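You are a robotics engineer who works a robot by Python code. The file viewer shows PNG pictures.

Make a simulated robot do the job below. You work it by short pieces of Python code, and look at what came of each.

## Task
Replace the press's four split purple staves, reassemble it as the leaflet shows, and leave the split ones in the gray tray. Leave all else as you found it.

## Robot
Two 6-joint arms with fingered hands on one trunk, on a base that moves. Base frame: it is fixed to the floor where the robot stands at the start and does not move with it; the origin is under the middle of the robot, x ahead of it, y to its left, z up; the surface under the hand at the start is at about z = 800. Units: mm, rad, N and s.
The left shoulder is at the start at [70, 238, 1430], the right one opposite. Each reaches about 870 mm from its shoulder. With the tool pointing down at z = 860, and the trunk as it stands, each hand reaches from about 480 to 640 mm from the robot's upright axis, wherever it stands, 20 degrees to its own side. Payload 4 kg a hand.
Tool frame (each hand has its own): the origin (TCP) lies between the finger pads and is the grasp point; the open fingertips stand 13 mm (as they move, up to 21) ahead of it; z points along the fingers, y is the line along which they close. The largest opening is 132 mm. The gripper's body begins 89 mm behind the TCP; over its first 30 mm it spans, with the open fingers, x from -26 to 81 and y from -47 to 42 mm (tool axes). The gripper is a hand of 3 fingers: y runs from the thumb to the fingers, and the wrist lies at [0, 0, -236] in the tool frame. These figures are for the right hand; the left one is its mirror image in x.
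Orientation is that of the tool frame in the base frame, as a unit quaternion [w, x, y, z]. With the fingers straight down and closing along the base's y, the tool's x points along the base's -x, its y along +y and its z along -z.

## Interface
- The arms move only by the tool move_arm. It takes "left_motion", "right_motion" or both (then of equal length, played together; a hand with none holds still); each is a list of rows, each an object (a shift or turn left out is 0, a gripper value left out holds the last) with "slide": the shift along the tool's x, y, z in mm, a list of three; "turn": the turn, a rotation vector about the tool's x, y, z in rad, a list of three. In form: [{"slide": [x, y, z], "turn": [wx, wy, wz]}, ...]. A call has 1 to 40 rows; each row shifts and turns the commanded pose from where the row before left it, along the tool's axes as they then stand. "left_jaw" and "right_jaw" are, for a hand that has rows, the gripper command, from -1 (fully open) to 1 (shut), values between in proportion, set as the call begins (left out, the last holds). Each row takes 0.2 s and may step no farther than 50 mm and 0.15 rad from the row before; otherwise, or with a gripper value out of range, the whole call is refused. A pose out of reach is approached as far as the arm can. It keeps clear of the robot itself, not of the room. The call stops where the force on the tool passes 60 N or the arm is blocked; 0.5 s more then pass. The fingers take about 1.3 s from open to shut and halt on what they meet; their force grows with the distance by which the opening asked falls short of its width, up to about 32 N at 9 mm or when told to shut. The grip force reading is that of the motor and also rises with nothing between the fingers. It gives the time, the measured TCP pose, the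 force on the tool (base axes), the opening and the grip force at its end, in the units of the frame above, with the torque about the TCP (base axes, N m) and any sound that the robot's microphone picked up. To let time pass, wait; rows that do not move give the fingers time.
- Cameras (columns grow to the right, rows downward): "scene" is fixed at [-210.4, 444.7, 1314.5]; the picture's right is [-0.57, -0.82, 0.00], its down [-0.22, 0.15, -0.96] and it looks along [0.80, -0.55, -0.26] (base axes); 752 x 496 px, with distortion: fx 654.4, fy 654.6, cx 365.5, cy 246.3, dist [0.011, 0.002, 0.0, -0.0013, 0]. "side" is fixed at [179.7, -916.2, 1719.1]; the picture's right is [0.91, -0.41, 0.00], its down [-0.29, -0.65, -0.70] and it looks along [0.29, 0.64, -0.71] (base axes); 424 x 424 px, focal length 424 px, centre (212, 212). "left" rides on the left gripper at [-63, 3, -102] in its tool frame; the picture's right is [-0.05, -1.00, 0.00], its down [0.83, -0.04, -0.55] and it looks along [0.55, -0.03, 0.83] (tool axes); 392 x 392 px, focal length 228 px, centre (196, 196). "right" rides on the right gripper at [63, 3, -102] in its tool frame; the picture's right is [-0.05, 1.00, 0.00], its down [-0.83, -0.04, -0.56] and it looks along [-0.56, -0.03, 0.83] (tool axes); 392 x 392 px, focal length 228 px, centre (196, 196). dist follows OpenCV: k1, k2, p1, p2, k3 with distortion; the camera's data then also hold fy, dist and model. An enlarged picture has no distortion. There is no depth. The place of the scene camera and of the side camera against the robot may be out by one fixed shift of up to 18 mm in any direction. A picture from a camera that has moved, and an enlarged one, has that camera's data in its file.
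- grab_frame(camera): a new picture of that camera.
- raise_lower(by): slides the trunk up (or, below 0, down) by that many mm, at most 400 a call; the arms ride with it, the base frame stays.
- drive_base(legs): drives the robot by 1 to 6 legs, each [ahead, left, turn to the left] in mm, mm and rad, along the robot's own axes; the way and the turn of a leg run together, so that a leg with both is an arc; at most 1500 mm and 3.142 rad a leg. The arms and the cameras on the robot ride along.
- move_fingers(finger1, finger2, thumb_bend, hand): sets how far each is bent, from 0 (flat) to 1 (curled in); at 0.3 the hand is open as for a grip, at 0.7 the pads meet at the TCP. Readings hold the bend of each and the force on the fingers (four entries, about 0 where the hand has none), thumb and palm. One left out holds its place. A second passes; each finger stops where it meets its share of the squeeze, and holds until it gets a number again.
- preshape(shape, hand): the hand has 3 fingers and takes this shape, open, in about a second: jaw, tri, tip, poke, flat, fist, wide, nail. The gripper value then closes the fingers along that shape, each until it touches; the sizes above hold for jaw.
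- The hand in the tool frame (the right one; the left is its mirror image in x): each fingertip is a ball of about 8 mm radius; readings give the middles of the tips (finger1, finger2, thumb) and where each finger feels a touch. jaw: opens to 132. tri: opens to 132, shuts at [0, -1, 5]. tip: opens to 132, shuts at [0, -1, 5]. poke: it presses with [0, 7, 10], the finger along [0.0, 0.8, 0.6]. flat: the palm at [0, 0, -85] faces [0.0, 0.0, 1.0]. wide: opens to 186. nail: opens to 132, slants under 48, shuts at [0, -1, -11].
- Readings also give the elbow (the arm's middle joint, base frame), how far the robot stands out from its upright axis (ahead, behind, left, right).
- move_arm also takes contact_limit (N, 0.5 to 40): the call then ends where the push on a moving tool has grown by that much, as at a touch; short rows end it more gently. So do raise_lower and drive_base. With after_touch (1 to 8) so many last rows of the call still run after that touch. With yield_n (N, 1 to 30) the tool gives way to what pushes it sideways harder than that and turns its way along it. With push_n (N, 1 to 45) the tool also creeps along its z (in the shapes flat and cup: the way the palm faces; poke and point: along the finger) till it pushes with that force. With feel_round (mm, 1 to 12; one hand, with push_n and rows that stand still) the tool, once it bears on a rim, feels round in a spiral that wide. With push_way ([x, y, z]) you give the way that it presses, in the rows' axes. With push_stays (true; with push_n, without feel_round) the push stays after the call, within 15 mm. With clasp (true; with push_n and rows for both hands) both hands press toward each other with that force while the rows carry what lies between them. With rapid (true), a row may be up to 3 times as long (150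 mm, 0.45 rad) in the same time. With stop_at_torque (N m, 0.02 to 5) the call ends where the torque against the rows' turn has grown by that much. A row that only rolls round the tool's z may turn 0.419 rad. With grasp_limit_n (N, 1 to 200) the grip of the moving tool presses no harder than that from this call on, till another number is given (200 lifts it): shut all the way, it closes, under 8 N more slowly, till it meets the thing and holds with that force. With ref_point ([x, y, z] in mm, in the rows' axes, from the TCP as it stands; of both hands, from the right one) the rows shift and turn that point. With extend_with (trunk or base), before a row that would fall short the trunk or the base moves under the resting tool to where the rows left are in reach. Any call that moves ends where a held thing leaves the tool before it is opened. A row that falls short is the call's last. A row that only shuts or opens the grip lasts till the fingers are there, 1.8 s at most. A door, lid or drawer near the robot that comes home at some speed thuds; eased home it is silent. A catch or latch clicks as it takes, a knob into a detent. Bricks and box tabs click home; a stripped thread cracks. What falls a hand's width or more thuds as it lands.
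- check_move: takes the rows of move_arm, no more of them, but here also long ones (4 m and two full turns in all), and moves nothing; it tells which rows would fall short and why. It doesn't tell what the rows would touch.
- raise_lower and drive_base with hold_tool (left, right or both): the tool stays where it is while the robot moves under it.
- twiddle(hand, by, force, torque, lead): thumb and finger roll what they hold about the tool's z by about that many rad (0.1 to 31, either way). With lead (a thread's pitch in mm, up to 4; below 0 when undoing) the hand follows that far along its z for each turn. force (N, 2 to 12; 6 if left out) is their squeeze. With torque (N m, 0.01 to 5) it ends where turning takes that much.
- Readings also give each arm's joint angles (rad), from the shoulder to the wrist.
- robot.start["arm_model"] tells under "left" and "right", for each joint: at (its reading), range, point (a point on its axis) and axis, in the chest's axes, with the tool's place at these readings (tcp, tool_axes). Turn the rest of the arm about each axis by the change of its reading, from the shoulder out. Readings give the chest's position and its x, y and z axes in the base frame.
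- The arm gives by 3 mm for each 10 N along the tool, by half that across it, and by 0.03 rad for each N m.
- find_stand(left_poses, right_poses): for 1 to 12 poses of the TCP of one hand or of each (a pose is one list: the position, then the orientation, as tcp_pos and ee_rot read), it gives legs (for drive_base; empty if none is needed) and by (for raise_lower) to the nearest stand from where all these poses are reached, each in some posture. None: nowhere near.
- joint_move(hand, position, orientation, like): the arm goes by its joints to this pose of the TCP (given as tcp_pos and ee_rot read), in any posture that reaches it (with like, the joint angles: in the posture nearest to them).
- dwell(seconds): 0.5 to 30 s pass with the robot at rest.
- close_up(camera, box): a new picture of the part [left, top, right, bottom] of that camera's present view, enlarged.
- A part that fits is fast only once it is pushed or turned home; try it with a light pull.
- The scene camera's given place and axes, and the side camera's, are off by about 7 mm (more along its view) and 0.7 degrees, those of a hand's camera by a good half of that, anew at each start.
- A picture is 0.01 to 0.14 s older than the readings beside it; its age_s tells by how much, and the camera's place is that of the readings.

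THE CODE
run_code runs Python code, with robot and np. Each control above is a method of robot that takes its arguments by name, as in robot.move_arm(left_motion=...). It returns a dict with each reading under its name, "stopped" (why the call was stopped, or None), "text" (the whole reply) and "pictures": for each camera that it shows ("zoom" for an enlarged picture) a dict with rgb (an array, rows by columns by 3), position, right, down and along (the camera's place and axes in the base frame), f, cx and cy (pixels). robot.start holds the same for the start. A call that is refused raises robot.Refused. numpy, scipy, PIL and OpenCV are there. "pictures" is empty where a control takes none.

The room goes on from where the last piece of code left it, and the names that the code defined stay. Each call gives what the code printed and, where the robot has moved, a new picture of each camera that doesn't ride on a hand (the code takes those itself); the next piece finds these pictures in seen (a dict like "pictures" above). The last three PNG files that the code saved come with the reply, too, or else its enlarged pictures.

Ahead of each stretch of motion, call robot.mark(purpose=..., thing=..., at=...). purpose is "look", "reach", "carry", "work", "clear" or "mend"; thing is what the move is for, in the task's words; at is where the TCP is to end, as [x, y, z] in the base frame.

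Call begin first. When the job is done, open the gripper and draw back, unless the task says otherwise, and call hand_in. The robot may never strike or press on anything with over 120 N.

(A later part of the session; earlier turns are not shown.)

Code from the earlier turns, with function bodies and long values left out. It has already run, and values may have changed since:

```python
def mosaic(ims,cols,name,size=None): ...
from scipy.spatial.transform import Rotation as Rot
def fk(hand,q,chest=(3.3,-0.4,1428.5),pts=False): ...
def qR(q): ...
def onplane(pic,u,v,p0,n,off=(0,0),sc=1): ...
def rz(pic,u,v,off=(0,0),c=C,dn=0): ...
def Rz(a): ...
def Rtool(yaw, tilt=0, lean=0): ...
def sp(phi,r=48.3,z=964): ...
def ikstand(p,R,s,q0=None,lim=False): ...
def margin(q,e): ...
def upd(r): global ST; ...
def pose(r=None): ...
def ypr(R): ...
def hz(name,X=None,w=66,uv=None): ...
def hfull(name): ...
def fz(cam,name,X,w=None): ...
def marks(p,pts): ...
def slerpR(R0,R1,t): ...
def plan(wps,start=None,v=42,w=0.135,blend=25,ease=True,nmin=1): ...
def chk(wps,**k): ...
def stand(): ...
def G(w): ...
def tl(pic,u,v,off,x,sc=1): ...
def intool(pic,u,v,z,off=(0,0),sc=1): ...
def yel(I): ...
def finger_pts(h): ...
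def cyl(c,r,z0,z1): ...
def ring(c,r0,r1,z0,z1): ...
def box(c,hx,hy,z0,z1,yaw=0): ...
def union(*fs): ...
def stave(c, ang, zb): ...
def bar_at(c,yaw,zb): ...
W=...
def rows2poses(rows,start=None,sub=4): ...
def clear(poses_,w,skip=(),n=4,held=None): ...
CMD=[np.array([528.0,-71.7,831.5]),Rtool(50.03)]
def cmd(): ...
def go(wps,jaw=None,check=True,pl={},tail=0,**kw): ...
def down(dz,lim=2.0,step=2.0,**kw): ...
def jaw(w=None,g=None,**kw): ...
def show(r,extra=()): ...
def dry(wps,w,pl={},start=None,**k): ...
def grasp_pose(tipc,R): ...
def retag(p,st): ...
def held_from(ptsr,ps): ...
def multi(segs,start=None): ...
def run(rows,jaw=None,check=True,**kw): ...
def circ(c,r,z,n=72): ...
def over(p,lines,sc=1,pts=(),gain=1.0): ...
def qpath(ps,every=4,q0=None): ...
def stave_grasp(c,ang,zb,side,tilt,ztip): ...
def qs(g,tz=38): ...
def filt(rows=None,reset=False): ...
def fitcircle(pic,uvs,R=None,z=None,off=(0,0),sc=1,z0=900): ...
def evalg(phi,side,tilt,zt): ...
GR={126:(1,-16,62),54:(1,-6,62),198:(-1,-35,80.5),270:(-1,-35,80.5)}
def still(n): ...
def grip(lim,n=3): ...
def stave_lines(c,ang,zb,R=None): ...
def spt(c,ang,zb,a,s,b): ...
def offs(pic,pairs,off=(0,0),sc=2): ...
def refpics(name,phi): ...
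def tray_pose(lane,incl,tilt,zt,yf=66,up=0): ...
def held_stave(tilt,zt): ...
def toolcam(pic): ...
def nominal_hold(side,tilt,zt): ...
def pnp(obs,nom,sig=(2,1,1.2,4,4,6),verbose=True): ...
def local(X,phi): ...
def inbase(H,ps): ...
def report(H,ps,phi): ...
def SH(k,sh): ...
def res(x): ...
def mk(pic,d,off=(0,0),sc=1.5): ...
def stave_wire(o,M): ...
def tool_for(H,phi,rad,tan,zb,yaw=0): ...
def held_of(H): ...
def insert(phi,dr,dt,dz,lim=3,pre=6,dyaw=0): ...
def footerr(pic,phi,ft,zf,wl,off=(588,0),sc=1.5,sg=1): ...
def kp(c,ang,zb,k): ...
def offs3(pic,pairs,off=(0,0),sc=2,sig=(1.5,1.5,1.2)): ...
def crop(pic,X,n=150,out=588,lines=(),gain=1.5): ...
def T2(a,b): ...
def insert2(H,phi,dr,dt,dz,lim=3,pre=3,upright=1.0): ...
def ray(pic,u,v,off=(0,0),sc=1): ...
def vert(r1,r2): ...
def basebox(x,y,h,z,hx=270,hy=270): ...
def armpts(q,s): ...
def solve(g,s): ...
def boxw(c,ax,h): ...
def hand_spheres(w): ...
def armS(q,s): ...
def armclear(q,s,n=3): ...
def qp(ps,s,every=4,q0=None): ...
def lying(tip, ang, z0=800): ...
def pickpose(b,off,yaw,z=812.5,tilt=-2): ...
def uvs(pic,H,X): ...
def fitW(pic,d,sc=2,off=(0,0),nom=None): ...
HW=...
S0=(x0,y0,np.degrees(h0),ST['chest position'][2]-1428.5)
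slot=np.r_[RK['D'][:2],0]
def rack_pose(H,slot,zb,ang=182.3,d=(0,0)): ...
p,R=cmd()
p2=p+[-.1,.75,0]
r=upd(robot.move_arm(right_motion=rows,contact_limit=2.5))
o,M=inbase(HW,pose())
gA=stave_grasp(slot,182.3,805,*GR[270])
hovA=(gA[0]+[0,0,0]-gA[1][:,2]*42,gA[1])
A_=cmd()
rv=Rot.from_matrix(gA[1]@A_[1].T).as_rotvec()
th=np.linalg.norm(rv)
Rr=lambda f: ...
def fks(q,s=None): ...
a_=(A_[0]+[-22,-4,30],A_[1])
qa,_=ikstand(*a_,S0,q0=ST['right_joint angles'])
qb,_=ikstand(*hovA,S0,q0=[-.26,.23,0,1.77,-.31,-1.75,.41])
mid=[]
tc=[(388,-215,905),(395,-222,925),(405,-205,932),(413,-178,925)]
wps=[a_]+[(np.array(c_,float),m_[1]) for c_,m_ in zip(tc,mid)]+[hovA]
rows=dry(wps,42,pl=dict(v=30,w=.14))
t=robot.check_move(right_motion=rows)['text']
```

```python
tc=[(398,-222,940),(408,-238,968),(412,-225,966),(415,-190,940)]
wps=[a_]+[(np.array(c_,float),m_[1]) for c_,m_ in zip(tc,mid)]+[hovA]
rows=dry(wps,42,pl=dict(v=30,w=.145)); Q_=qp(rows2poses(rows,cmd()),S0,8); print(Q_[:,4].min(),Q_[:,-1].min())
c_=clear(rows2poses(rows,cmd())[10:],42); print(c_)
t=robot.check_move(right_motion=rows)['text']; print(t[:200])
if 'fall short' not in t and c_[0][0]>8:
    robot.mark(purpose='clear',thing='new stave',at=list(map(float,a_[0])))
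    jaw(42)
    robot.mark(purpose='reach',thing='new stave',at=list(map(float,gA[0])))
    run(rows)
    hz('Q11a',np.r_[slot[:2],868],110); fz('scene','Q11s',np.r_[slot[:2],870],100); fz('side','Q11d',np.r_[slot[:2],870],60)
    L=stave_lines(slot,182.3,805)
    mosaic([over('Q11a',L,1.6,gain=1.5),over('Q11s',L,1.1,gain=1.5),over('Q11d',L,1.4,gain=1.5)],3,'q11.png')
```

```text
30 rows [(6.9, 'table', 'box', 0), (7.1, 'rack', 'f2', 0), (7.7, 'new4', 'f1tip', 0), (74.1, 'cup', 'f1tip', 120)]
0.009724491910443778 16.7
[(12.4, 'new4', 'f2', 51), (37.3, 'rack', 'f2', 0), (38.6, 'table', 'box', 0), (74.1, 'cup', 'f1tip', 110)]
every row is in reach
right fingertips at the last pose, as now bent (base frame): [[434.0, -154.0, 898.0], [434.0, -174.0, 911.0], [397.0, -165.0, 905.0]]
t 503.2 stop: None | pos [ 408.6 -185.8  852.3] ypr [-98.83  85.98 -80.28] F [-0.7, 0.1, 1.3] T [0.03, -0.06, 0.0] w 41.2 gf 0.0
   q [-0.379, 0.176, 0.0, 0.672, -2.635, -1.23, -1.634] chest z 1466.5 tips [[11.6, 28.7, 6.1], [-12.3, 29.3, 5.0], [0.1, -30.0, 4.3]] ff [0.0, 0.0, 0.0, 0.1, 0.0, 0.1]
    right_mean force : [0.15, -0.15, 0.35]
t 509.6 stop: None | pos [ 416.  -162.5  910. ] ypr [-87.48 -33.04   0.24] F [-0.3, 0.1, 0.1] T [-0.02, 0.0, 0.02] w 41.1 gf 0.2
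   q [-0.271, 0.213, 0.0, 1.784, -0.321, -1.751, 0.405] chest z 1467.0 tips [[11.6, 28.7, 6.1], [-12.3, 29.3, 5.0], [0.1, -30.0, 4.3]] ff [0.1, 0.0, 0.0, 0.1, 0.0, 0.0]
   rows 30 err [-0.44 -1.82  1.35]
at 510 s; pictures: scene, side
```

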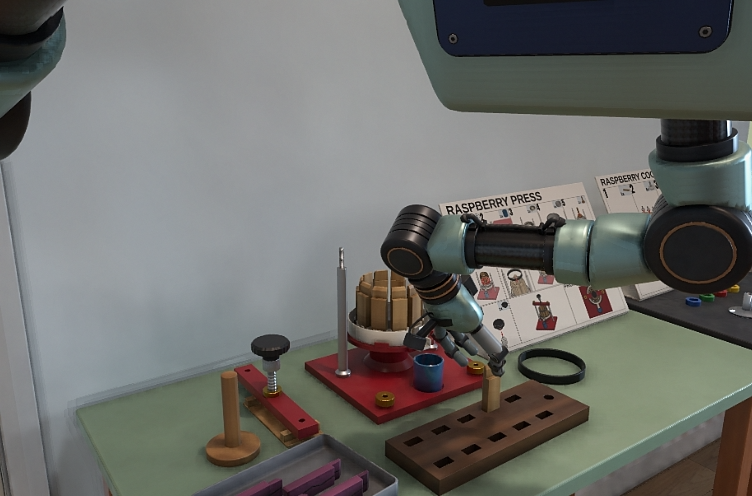

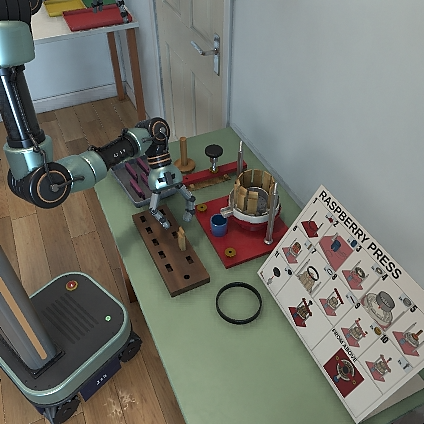

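View /workdir/runs/start0/q11.png

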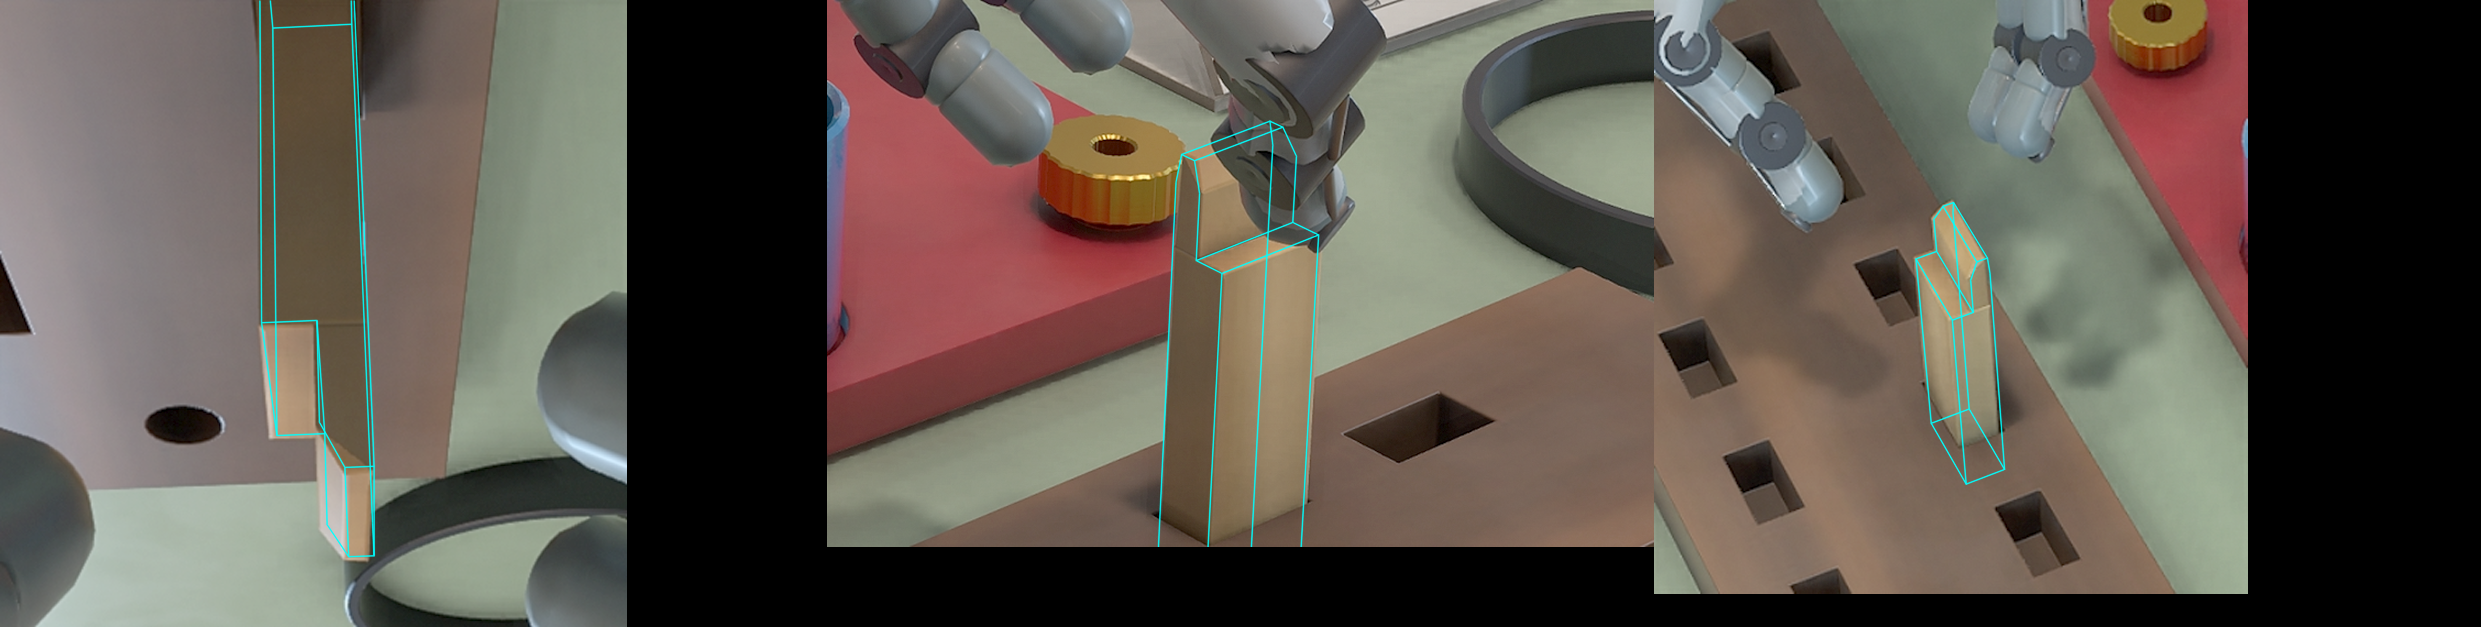

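```python
gA=stave_grasp(slot+[-.3,0,0],182.3,805,*GR[270])
go([gA],jaw=G(20),pl=dict(v=14),tail=1)
X=np.r_[slot[:2],868]
hz('Q12a',X,110); fz('scene','Q12s',X,60); fz('side','Q12d',X,40)
p,R=pose(); tips=[p+R@np.array(t_) for t_ in ST['right_fingertips']]
print([(Rz(182.3).T@(t_-np.r_[slot[:2],805])).round(1) for t_ in tips])
L=stave_lines(slot,182.3,805)
mosaic([over('Q12a',L,1.6,gain=1.5,pts=tips),over('Q12s',L,1.1,gain=1.5,pts=tips),over('Q12d',L,1.4,gain=1.5,pts=tips)],3,'q12.png')
```

```text
t 511.3 stop: None | pos [ 416.5 -182.3  872.3] ypr [-87.62 -32.77  -0.23] F [0.1, -0.5, -0.2] T [-0.01, -0.02, 0.03] w 19.8 gf 0.1
   q [-0.276, 0.255, 0.0, 1.662, -0.271, -1.625, 0.452] chest z 1467.0 tips [[12.4, 17.9, 4.7], [-12.4, 17.5, 4.9], [0.5, -18.8, 4.4]] ff [0.1, 0.0, 0.0, 0.0, 0.0, 0.1]
   rows 6 err [-0.71  1.43 -1.23]
[array([-17. , -12. ,  56.7]), array([-16.6,   8.9,  70. ]), array([19.7, -2.1, 63.3])]
at 511 s; pictures: scene, side
```

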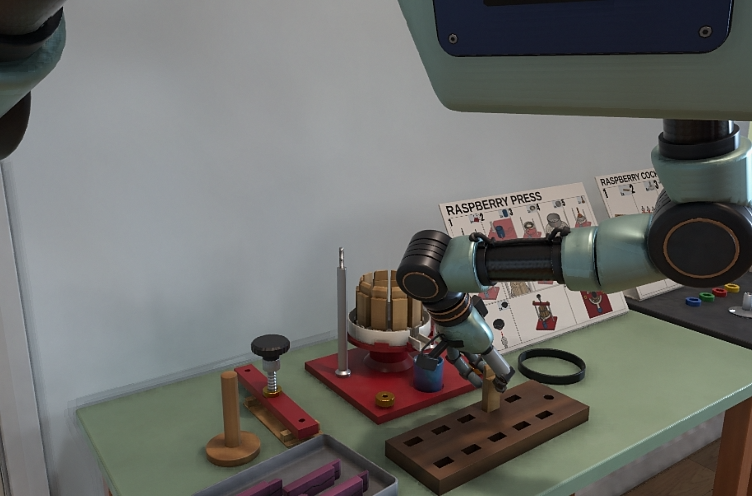

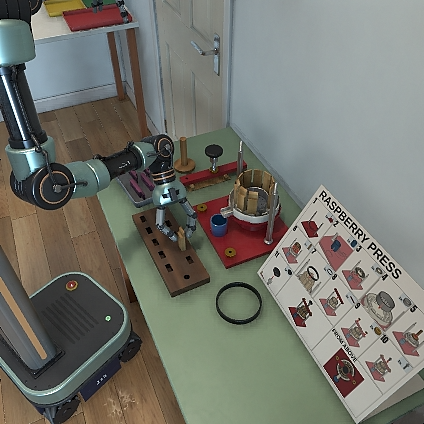

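View /workdir/runs/start0/q12.png

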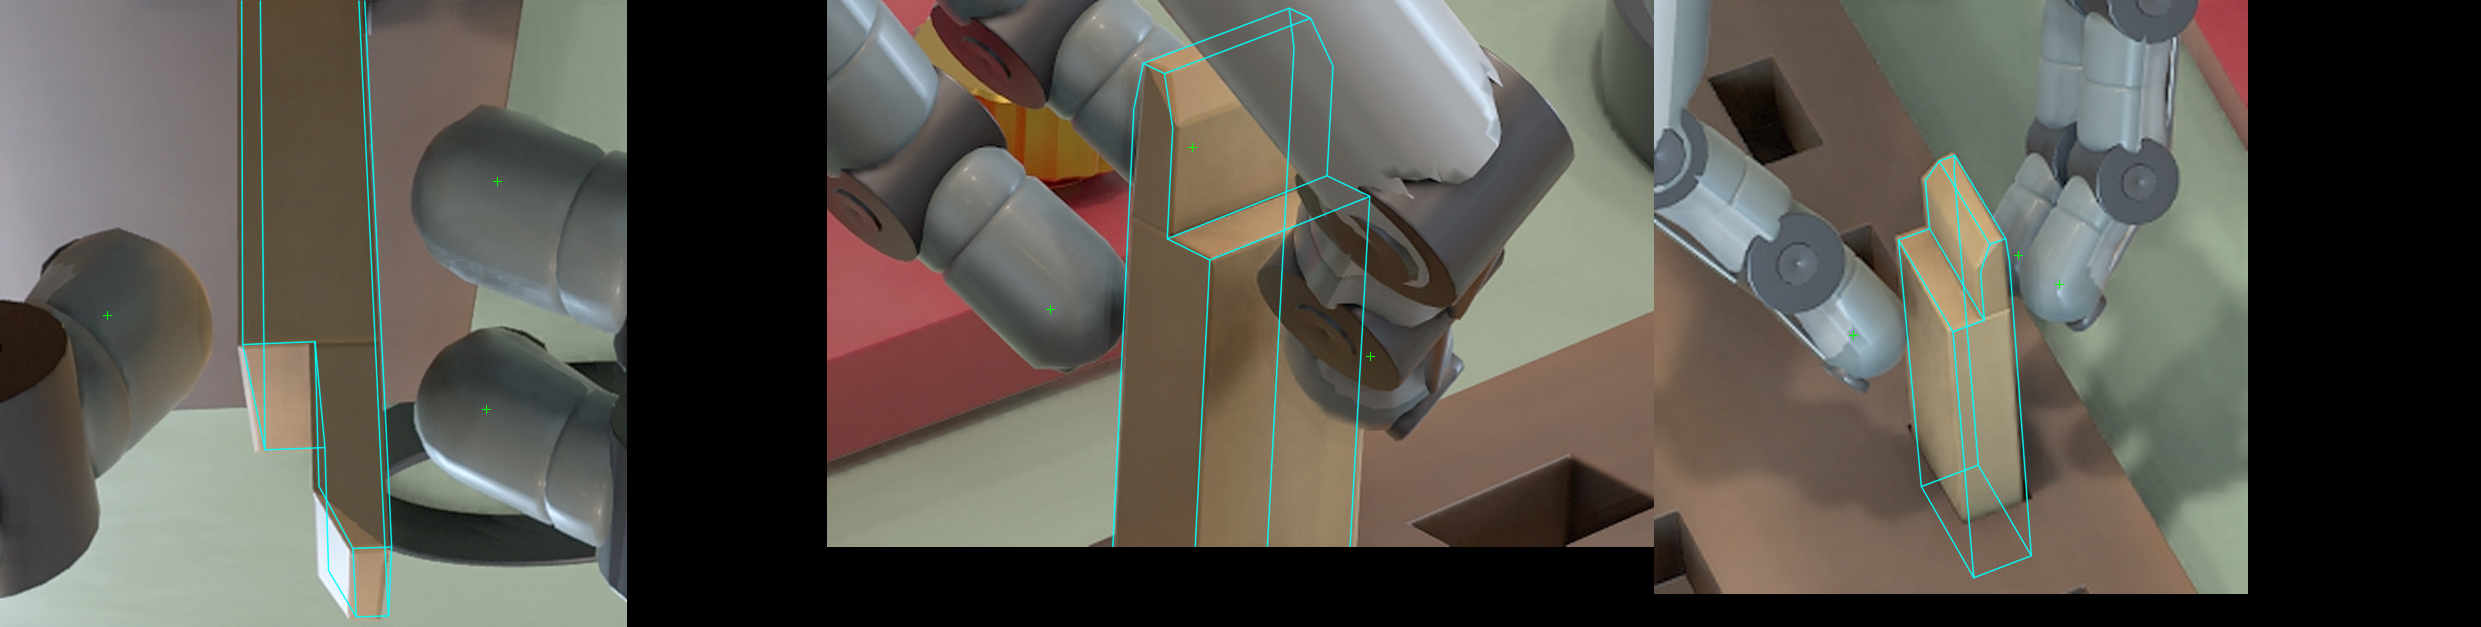

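```python
grip(12,3)
hz('Q13a',uv=(196,150),w=300)
p,R=cmd()
robot.mark(purpose='carry',thing='new stave',at=list(map(float,p+[0,0,45])))
go([(p+[0,0,45],R)],pl=dict(v=12))
hz('Q14a',uv=(196,150),w=300); hz('Q14b',uv=(196,215),w=130)
mosaic([over('Q13a',[],2,gain=1.5),over('Q14a',[],2,gain=1.5),over('Q14b',[],2,gain=1.5)],3,'q14.png')
```

```text
t 512.8 stop: None | pos [ 416.5 -182.3  872.3] ypr [-87.62 -32.77  -0.23] F [0.3, -0.6, 0.6] T [0.03, -0.01, -0.02] w 8.7 gf 11.9
   q [-0.276, 0.255, 0.0, 1.662, -0.272, -1.625, 0.452] chest z 1467.0 tips [[12.1, 12.2, 5.3], [-11.4, 12.6, 4.6], [-0.1, -11.6, 3.3]] ff [5.6, 5.9, 0.0, 0.0, 11.4, 0.0]
    right_mean force : [0.06, -0.3, -0.03]
    right_touch : [[12.6, 7.1, 5.3], [-11.3, 5.6, 4.8], [0.4, -5.7, 4.0]]
t 514.4 stop: None | pos [ 416.4 -183.4  918.2] ypr [-87.62 -32.77  -0.23] F [-0.7, -0.1, 0.2] T [0.02, -0.02, 0.04] w 8.6 gf 11.8
   q [-0.309, 0.302, 0.0, 1.826, -0.227, -1.758, 0.435] chest z 1467.0 tips [[12.1, 12.2, 5.3], [-11.4, 12.6, 4.6], [-0.1, -11.6, 3.3]] ff [5.6, 5.8, 0.0, 0.0, 11.4, 0.0]
    right_touch : [[12.1, 6.5, 5.0], [-11.2, 6.0, 5.1], [-0.5, -6.5, 3.8]]
   rows 6 err [-0.36 -0.59  0.46]
at 514 s; pictures: scene, side
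```

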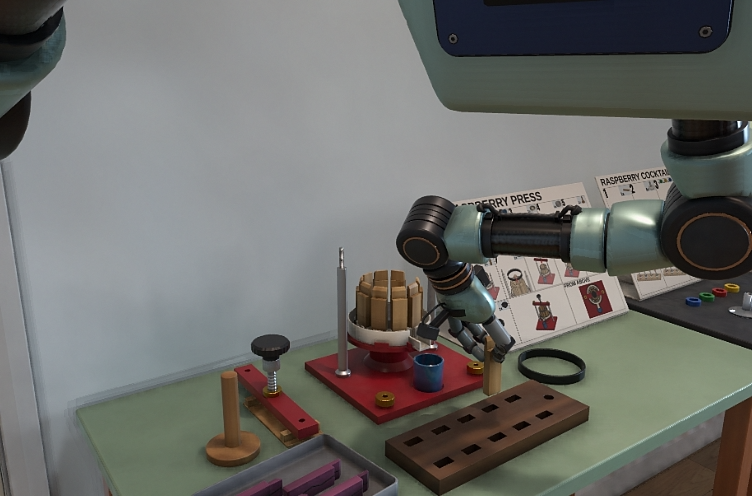

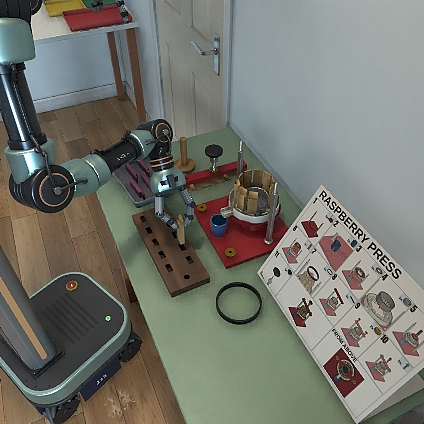

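View /workdir/runs/start0/q14.png

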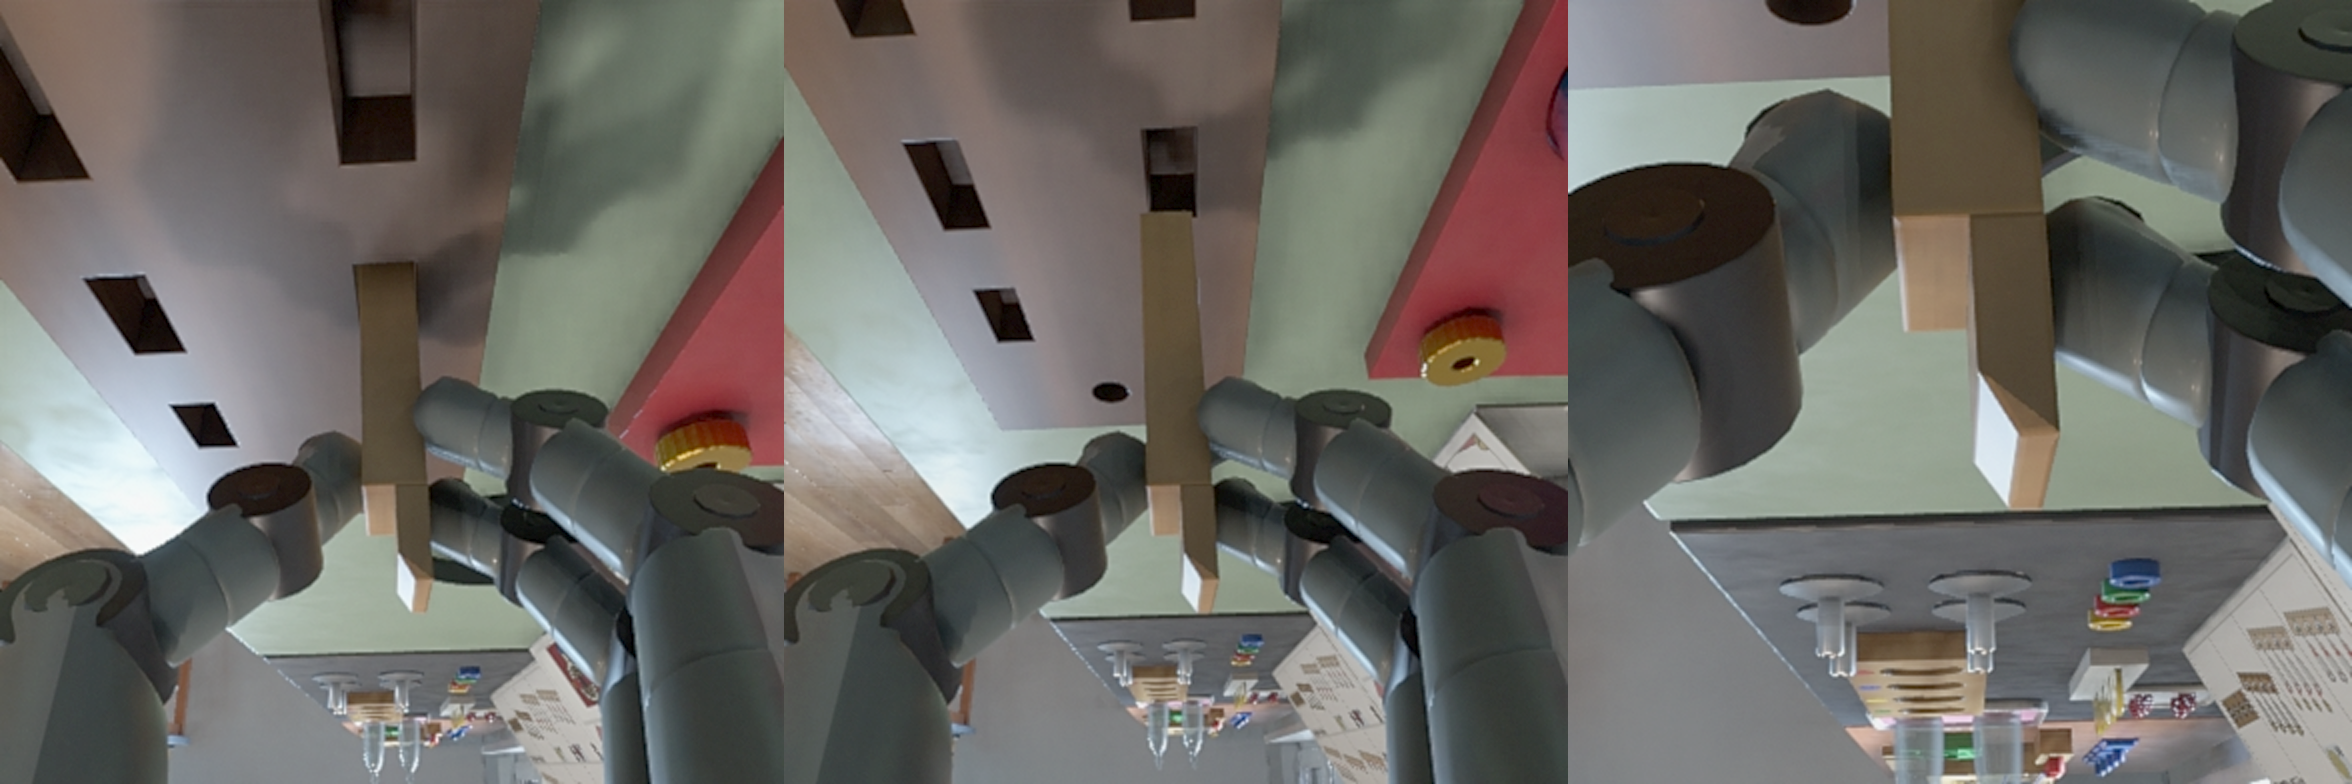

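```python
hz('Q14c',uv=(194,100),w=66)
HA=pnp(mk('Q14b',{('o',-1,'s'):(1895,215),('t',-1,'s'):(1970,215),('i',-1,'s'):(2043,213),('o',1,'s'):(1904,331),('t',-1,'c'):(1979,371),('p',-1,'h'):(2020,432),('i',-1,'h'):(2058,431),('p',1,'h'):(2011,507),('i',1,'h'):(2042,507)},off=(1568,0),sc=2)+mk('Q14a',{('o',-1,'f'):(1141,214),('i',-1,'f'):(1192,213)},off=(784,0),sc=2),nominal_hold(*GR[270]))
L=stave_wire(*inbase(HA,pose())); X=pose()[0]+[0,0,-25]
fz('scene','Q14s',X,100); fz('side','Q14d',X,45)
mosaic([over('Q14c',L,1.6,gain=1.5),over('Q14s',L,1.25,gain=1.5),over('Q14d',L,1.5,gain=1.5)],3,'q14.png')
```

```text
dev(a,s,b,rx,ry,rz) [-0.41  0.52  1.42  0.57 -1.19 -2.45] sd [0.1  0.34 0.15 0.22 0.18 0.32] res [[0.0, 1.1], [1.0, -0.4], [-0.1, -0.8], [1.2, -0.2], [0.6, -1.6], [-1.5, 0.8], [0.1, 0.5], [-1.6, 0.5], [0.0, -0.3], [-0.4, 0.2], [-0.4, -0.1]]
at 514 s; pictures: none, as the robot has not moved
```

View /workdir/runs/start0/q14.png

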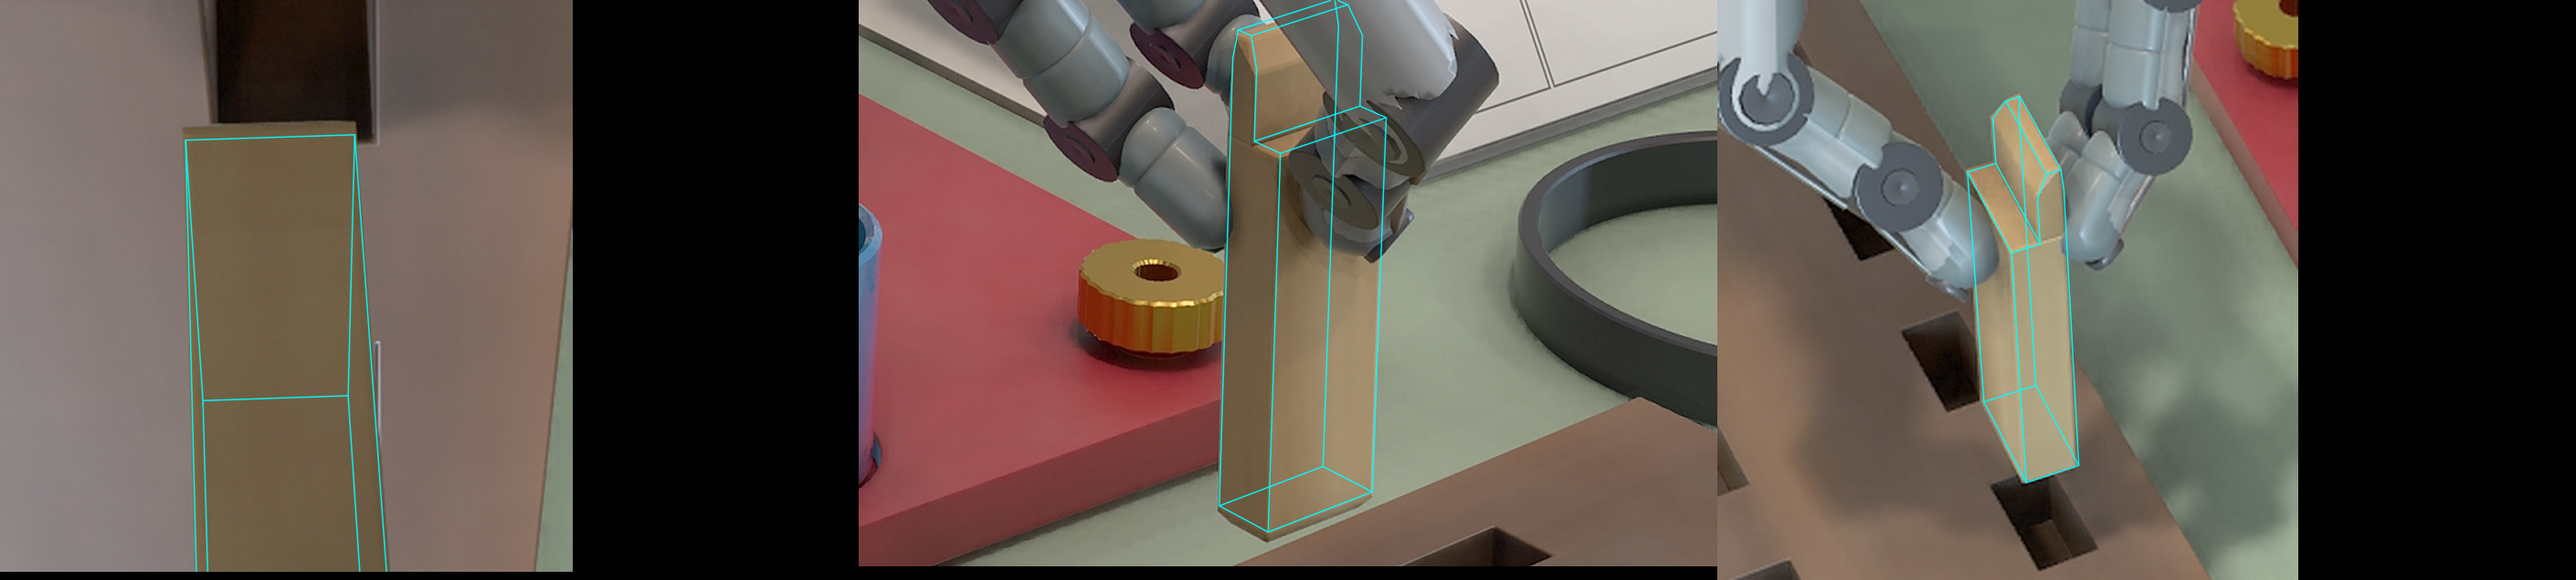

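```python
W.pop('new4',None)
heldA=held_of(HA)
hov=tool_for(HA,270,50.9,-0.3,914,yaw=-1.0); print(hov[0],ypr(hov[1]))
wps=[(np.array([490,-168,1010.]),Rtool(-62,-33)),(np.array([565,-156,1052.]),Rtool(-34,-33)),(np.array([630,-170,1052.]),Rtool(-8,-33)),(hov[0]+[0,32,52],hov[1]),(hov[0]+[-1,22,30],hov[1]),(hov[0]+[-1,8,12],hov[1])]
rows=dry(wps,9,pl=dict(v=30,w=.11,blend=15),held=heldA,n=6); Q_=qp(rows2poses(rows,cmd()),S0,8); print(Q_)
print(robot.check_move(right_motion=rows)['text'][:300])
for yw in (-2.5,-1,0,1):
  for z in (914,900,890,886,882):
    g_=tool_for(HA,270,51.2,-0.3,z,yaw=yw); print(yw,z,clear([g_],9,n=4))
```

```text
[ 645.09 -219.1   981.12] [  0.68 -32.45  -1.42]
18 rows [(3.2, 's234', 'held', 72), (5.8, 's306', 'held', 72), (9.0, 'postR', 'th', 72), (14.7, 's162', 'held', 49), (14.7, 'sieve', 'held', 72), (15.3, 's198', 'held', 46)]
[[ 416.65 -183.    917.88   -0.3     0.31    0.      1.81   -0.22   -1.76    0.44    0.    200.8 ]
 [ 439.79 -178.26  946.95   -0.29    0.35    0.      1.89   -0.22   -1.77    0.3     0.    209.1 ]
 [ 474.09 -171.25  990.02   -0.27    0.42    0.      2.     -0.17   -1.79    0.11    0.    226.9 ]
 [ 507.14 -165.26 1019.6    -0.25    0.51    0.      2.05   -0.08   -1.76   -0.04    0.    237.9 ]
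 [ 539.13 -160.14 1037.51   -0.23    0.61    0.      2.06    0.03   -1.67   -0.17    0.    241.2 ]
 [ 570.7  -157.3  1051.89   -0.23    0.75    0.      2.05    0.18   -1.54   -0.29    0.    240.9 ]
 [ 600.57 -163.66 1052.     -0.25    0.89    0.      1.98    0.33   -1.34   -0.41    0.    231.5 ]
 [ 629.61 -171.24 1050.2    -0.27    1.01    0.      1.88    0.5    -1.12   -0.61    0.    222.7 ]
 [ 644.43 -194.38 1017.77   -0.3     1.03    0.      1.71    0.66   -0.87   -0.87    0.    182.4 ]
 [ 644.09 -211.1   993.12   -0.3     0.99    0.      1.63    0.66   -0.81   -0.94    0.    159.4 ]]
every row is in reach
right fingertips at the last pose, as now bent (base frame): [[637.0, -200.0, 983.0], [657.0, -200.0, 995.0], [647.0, -224.0, 989.0]]
-2.5 914 [(-0.1, 's234', 'f1tip', 0), (2.3, 'postR', 'th', 0), (7.6, 's306', 'f2tip', 0), (12.2, 's198', 'f1', 0)]
-2.5 900 [(-0.1, 's234', 'f1tip', 0), (0.8, 's306', 'f2tip', 0), (2.3, 'postR', 'th', 0), (7.3, 's198', 'f1', 0)]
-2.5 890 [(-0.1, 's234', 'f1tip', 0), (0.8, 's306', 'f2tip', 0), (2.3, 'postR', 'th', 0), (5.3, 's198', 'f1', 0)]
-2.5 886 [(-0.1, 's234', 'f1tip', 0), (0.8, 's306', 'f2tip', 0), (1.7, 's198', 'f1', 0), (2.3, 'postR', 'th', 0)]
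-2.5 882 [(-1.4, 's198', 'f1', 0), (-0.1, 's234', 'f1tip', 0), (0.8, 's306', 'f2tip', 0), (2.3, 'postR', 'th', 0)]
-1 914 [(-0.6, 's234', 'f1tip', 0), (1.6, 'postR', 'th', 0), (7.8, 's306', 'f2tip', 0), (11.7, 's198', 'f1', 0)]
-1 900 [(-0.6, 's234', 'f1tip', 0), (1.2, 's306', 'f2tip', 0), (1.6, 'postR', 'th', 0), (6.6, 's198', 'f1', 0)]
-1 890 [(-0.6, 's234', 'f1tip', 0), (1.2, 's306', 'f2tip', 0), (1.6, 'postR', 'th', 0), (4.4, 's198', 'f1', 0)]
-1 886 [(-0.6, 's234', 'f1tip', 0), (1.1, 's198', 'f1', 0), (1.2, 's306', 'f2tip', 0), (1.6, 'postR', 'th', 0)]
-1 882 [(-2.3, 's198', 'f1', 0), (-0.6, 's234', 'f1tip', 0), (1.2, 's306', 'f2tip', 0), (1.6, 'postR', 'th', 0)]
0 914 [(-0.8, 's234', 'f1tip', 0), (0.9, 'postR', 'th', 0), (8.0, 's306', 'f2tip', 0), (11.4, 's198', 'f1', 0)]
0 900 [(-0.8, 's234', 'f1tip', 0), (0.9, 'postR', 'th', 0), (1.4, 's306', 'f2tip', 0), (6.2, 's198', 'f1', 0)]
0 890 [(-0.8, 's234', 'f1tip', 0), (0.9, 'postR', 'th', 0), (1.4, 's306', 'f2tip', 0), (3.8, 's198', 'f1', 0)]
0 886 [(-0.8, 's234', 'f1tip', 0), (0.7, 's198', 'f1', 0), (0.9, 'postR', 'th', 0), (1.4, 's306', 'f2tip', 0)]
0 882 [(-2.8, 's198', 'f1', 0), (-0.8, 's234', 'f1tip', 0), (0.9, 'postR', 'th', 0), (1.4, 's306', 'f2tip', 0)]
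1 914 [(-1.1, 's234', 'f1tip', 0), (0.3, 'postR', 'th', 0), (8.1, 's306', 'f2tip', 0), (11.2, 's198', 'f1', 0)]
1 900 [(-1.1, 's234', 'f1tip', 0), (0.3, 'postR', 'th', 0), (1.7, 's306', 'f2tip', 0), (5.8, 's198', 'f1', 0)]
1 890 [(-1.1, 's234', 'f1tip', 0), (0.3, 'postR', 'th', 0), (1.7, 's306', 'f2tip', 0), (3.1, 's198', 'f1', 0)]
1 886 [(-1.1, 's234', 'f1tip', 0), (0.3, 'postR', 'th', 0), (0.4, 's198', 'f1', 0), (1.7, 's306', 'f2tip', 0)]
1 882 [(-3.3, 's198', 'f1', 0), (-1.1, 's234', 'f1tip', 0), (0.3, 'postR', 'th', 0), (1.7, 's306', 'f2tip', 0)]
at 514 s; pictures: scene, side
```

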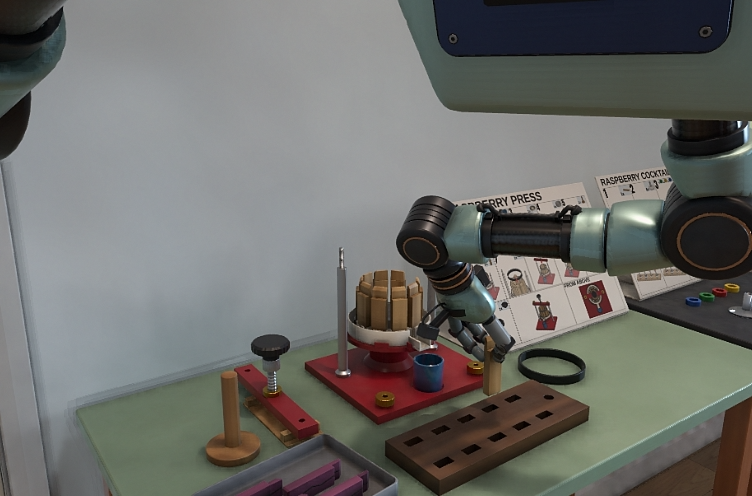

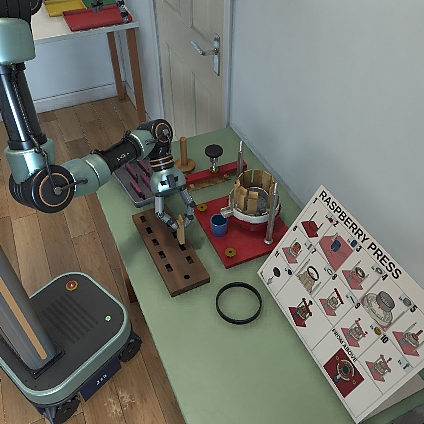

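```python
hov=tool_for(HA,270,50.9,0,914,yaw=-1.5)
wps=[(np.array([490,-168,1012.]),Rtool(-62,-33)),(np.array([565,-156,1055.]),Rtool(-34,-33)),(np.array([630,-170,1054.]),Rtool(-8,-33)),(hov[0]+[0,32,52],hov[1]),(hov[0]+[0,20,22],hov[1])]
robot.mark(purpose='carry',thing='new stave',at=list(map(float,hov[0]+[0,0,-28])))
go(wps,pl=dict(v=30,w=.11,blend=15))
hz('Q15a',uv=(196,150),w=300); X=sp(270,45,945)
fz('scene','Q15s',X,125); fz('side','Q15d',X,60)
L=stave_wire(*inbase(HA,pose()))+[(l,(255,255,0)) for a_ in (234,306) for l in stave_lines(sp(a_,51.3),a_,879.5)]
report(HA,pose(),270)
mosaic([over('Q15a',L,1.9,gain=1.5),over('Q15s',L,1.2,gain=1.5),over('Q15d',L,1.75,gain=1.5)],3,'q15.png')
```

```text
t 518.4 stop: None | pos [ 647.1 -199.7 1001.2] ypr [  0.12 -32.63  -1.64] F [-0.1, 0.4, 0.3] T [0.0, 0.01, -0.01] w 8.7 gf 11.3
   q [-0.291, 0.99, 0.0, 1.688, 0.627, -0.853, -0.888] chest z 1466.5 tips [[12.1, 12.2, 5.3], [-11.4, 12.6, 4.6], [-0.1, -11.6, 3.3]] ff [6.3, 5.4, 0.0, 0.0, 11.6, 0.1]
    right_touch : [[11.7, 5.9, 4.5], [-11.2, 6.0, 5.4], [0.1, -6.3, 4.4]]
   rows 17 err [ 1.71 -0.63 -1.92]
foot (radial,tang,z) [ 31.31   1.93 934.09] axes dev deg (about radial,tang,z) [ 0.18  0.18 -1.45]
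at 518 s; pictures: scene, side
```

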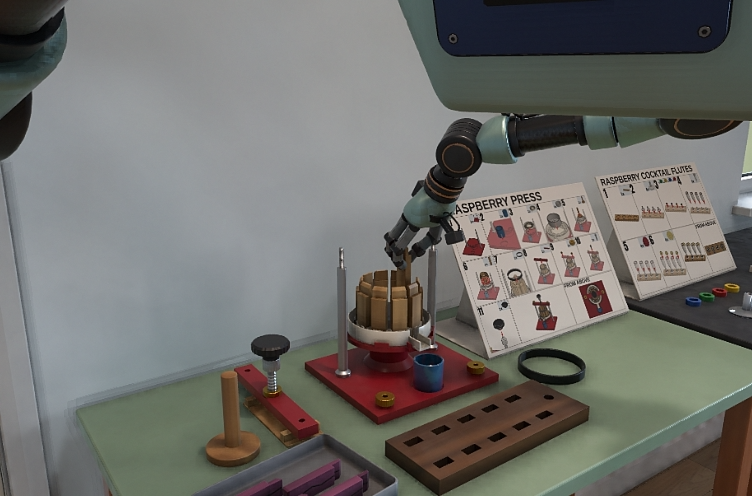

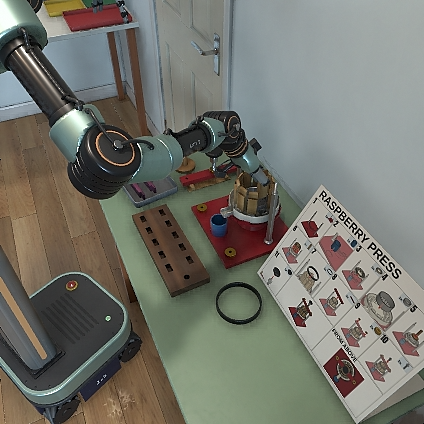

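View /workdir/runs/start0/q15.png

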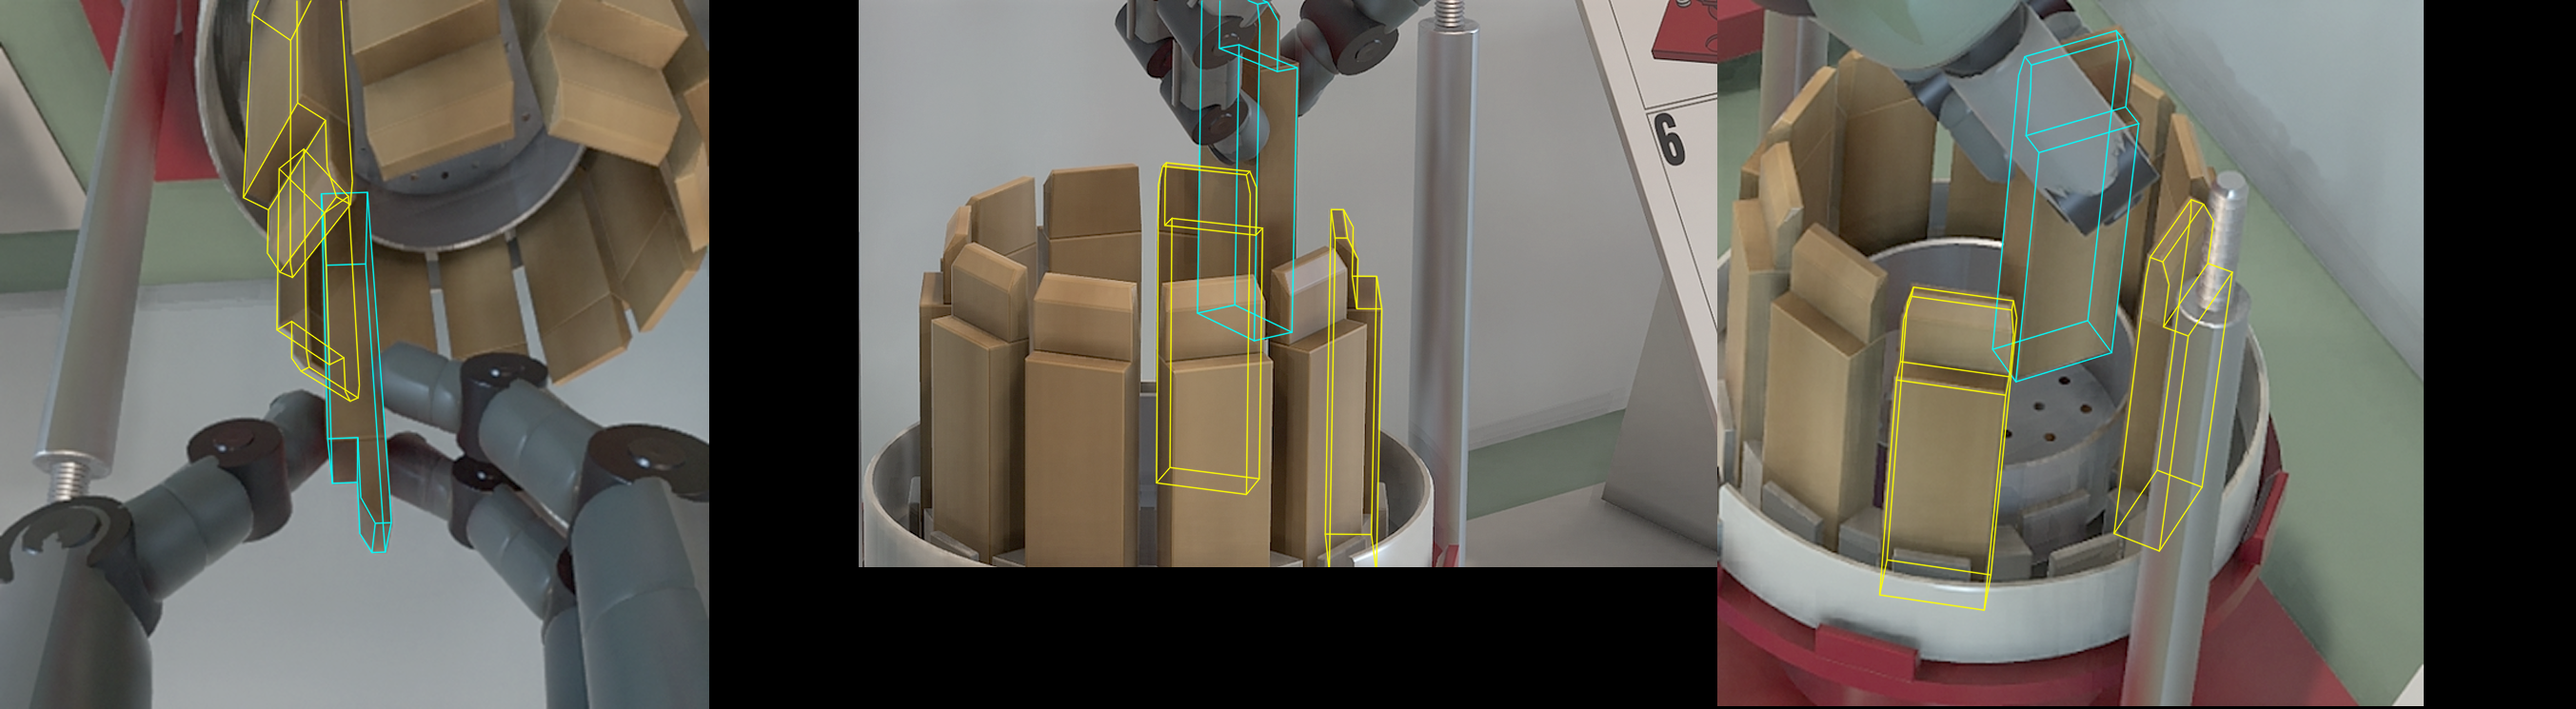

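```python
print(cmd()[0],pose()[0])
h2=tool_for(HA,270,50.7,-0.3,903,yaw=-1.5)
wps=[(hov[0]+[-.3,3,6],hov[1]),(hov[0]+[-.3,.2,-1],hov[1]),h2]
go(wps,pl=dict(v=5,blend=4,ease=False),contact_limit=3)
hz('Q16a',uv=(130,230),w=250); X=sp(270,51,900)
fz('scene','Q16s',sp(270,60,960),80); fz('side','Q16d',X,26); fz('side','Q16e',sp(270,70,975),40)
L=stave_wire(*inbase(HA,pose()))
report(HA,pose(),270)
mosaic([over('Q16a',[],1.9,gain=1.5),over('Q16d',[],1.75,gain=1.7),over('Q16s',[],1.0,gain=1.5),over('Q16e',[],1.75,gain=1.5)],2,'q16.png')
```

```text
[ 646.78 -199.58 1001.56] [ 647.1 -199.7 1001.2]
t 520.6 stop: None | pos [ 644.6 -219.1  971. ] ypr [  0.4  -32.3   -1.08] F [-0.5, -0.5, -1.2] T [0.0, 0.0, 0.01] w 8.7 gf 12.2
   q [-0.286, 0.935, 0.0, 1.587, 0.628, -0.785, -0.977] chest z 1466.5 tips [[12.1, 12.2, 5.3], [-11.4, 12.6, 4.6], [-0.1, -11.6, 3.3]] ff [6.2, 5.5, 0.1, 0.0, 11.6, 0.1]
    right_touch : [[12.4, 6.6, 3.7], [-11.3, 6.1, 5.6], [0.3, -6.4, 3.5]]
   rows 8 err [-0.49 -0.23  0.88]
foot (radial,tang,z) [ 51.27  -0.96 903.87] axes dev deg (about radial,tang,z) [-0.14 -0.3  -1.47]
at 521 s; pictures: scene, side, q16.png
```

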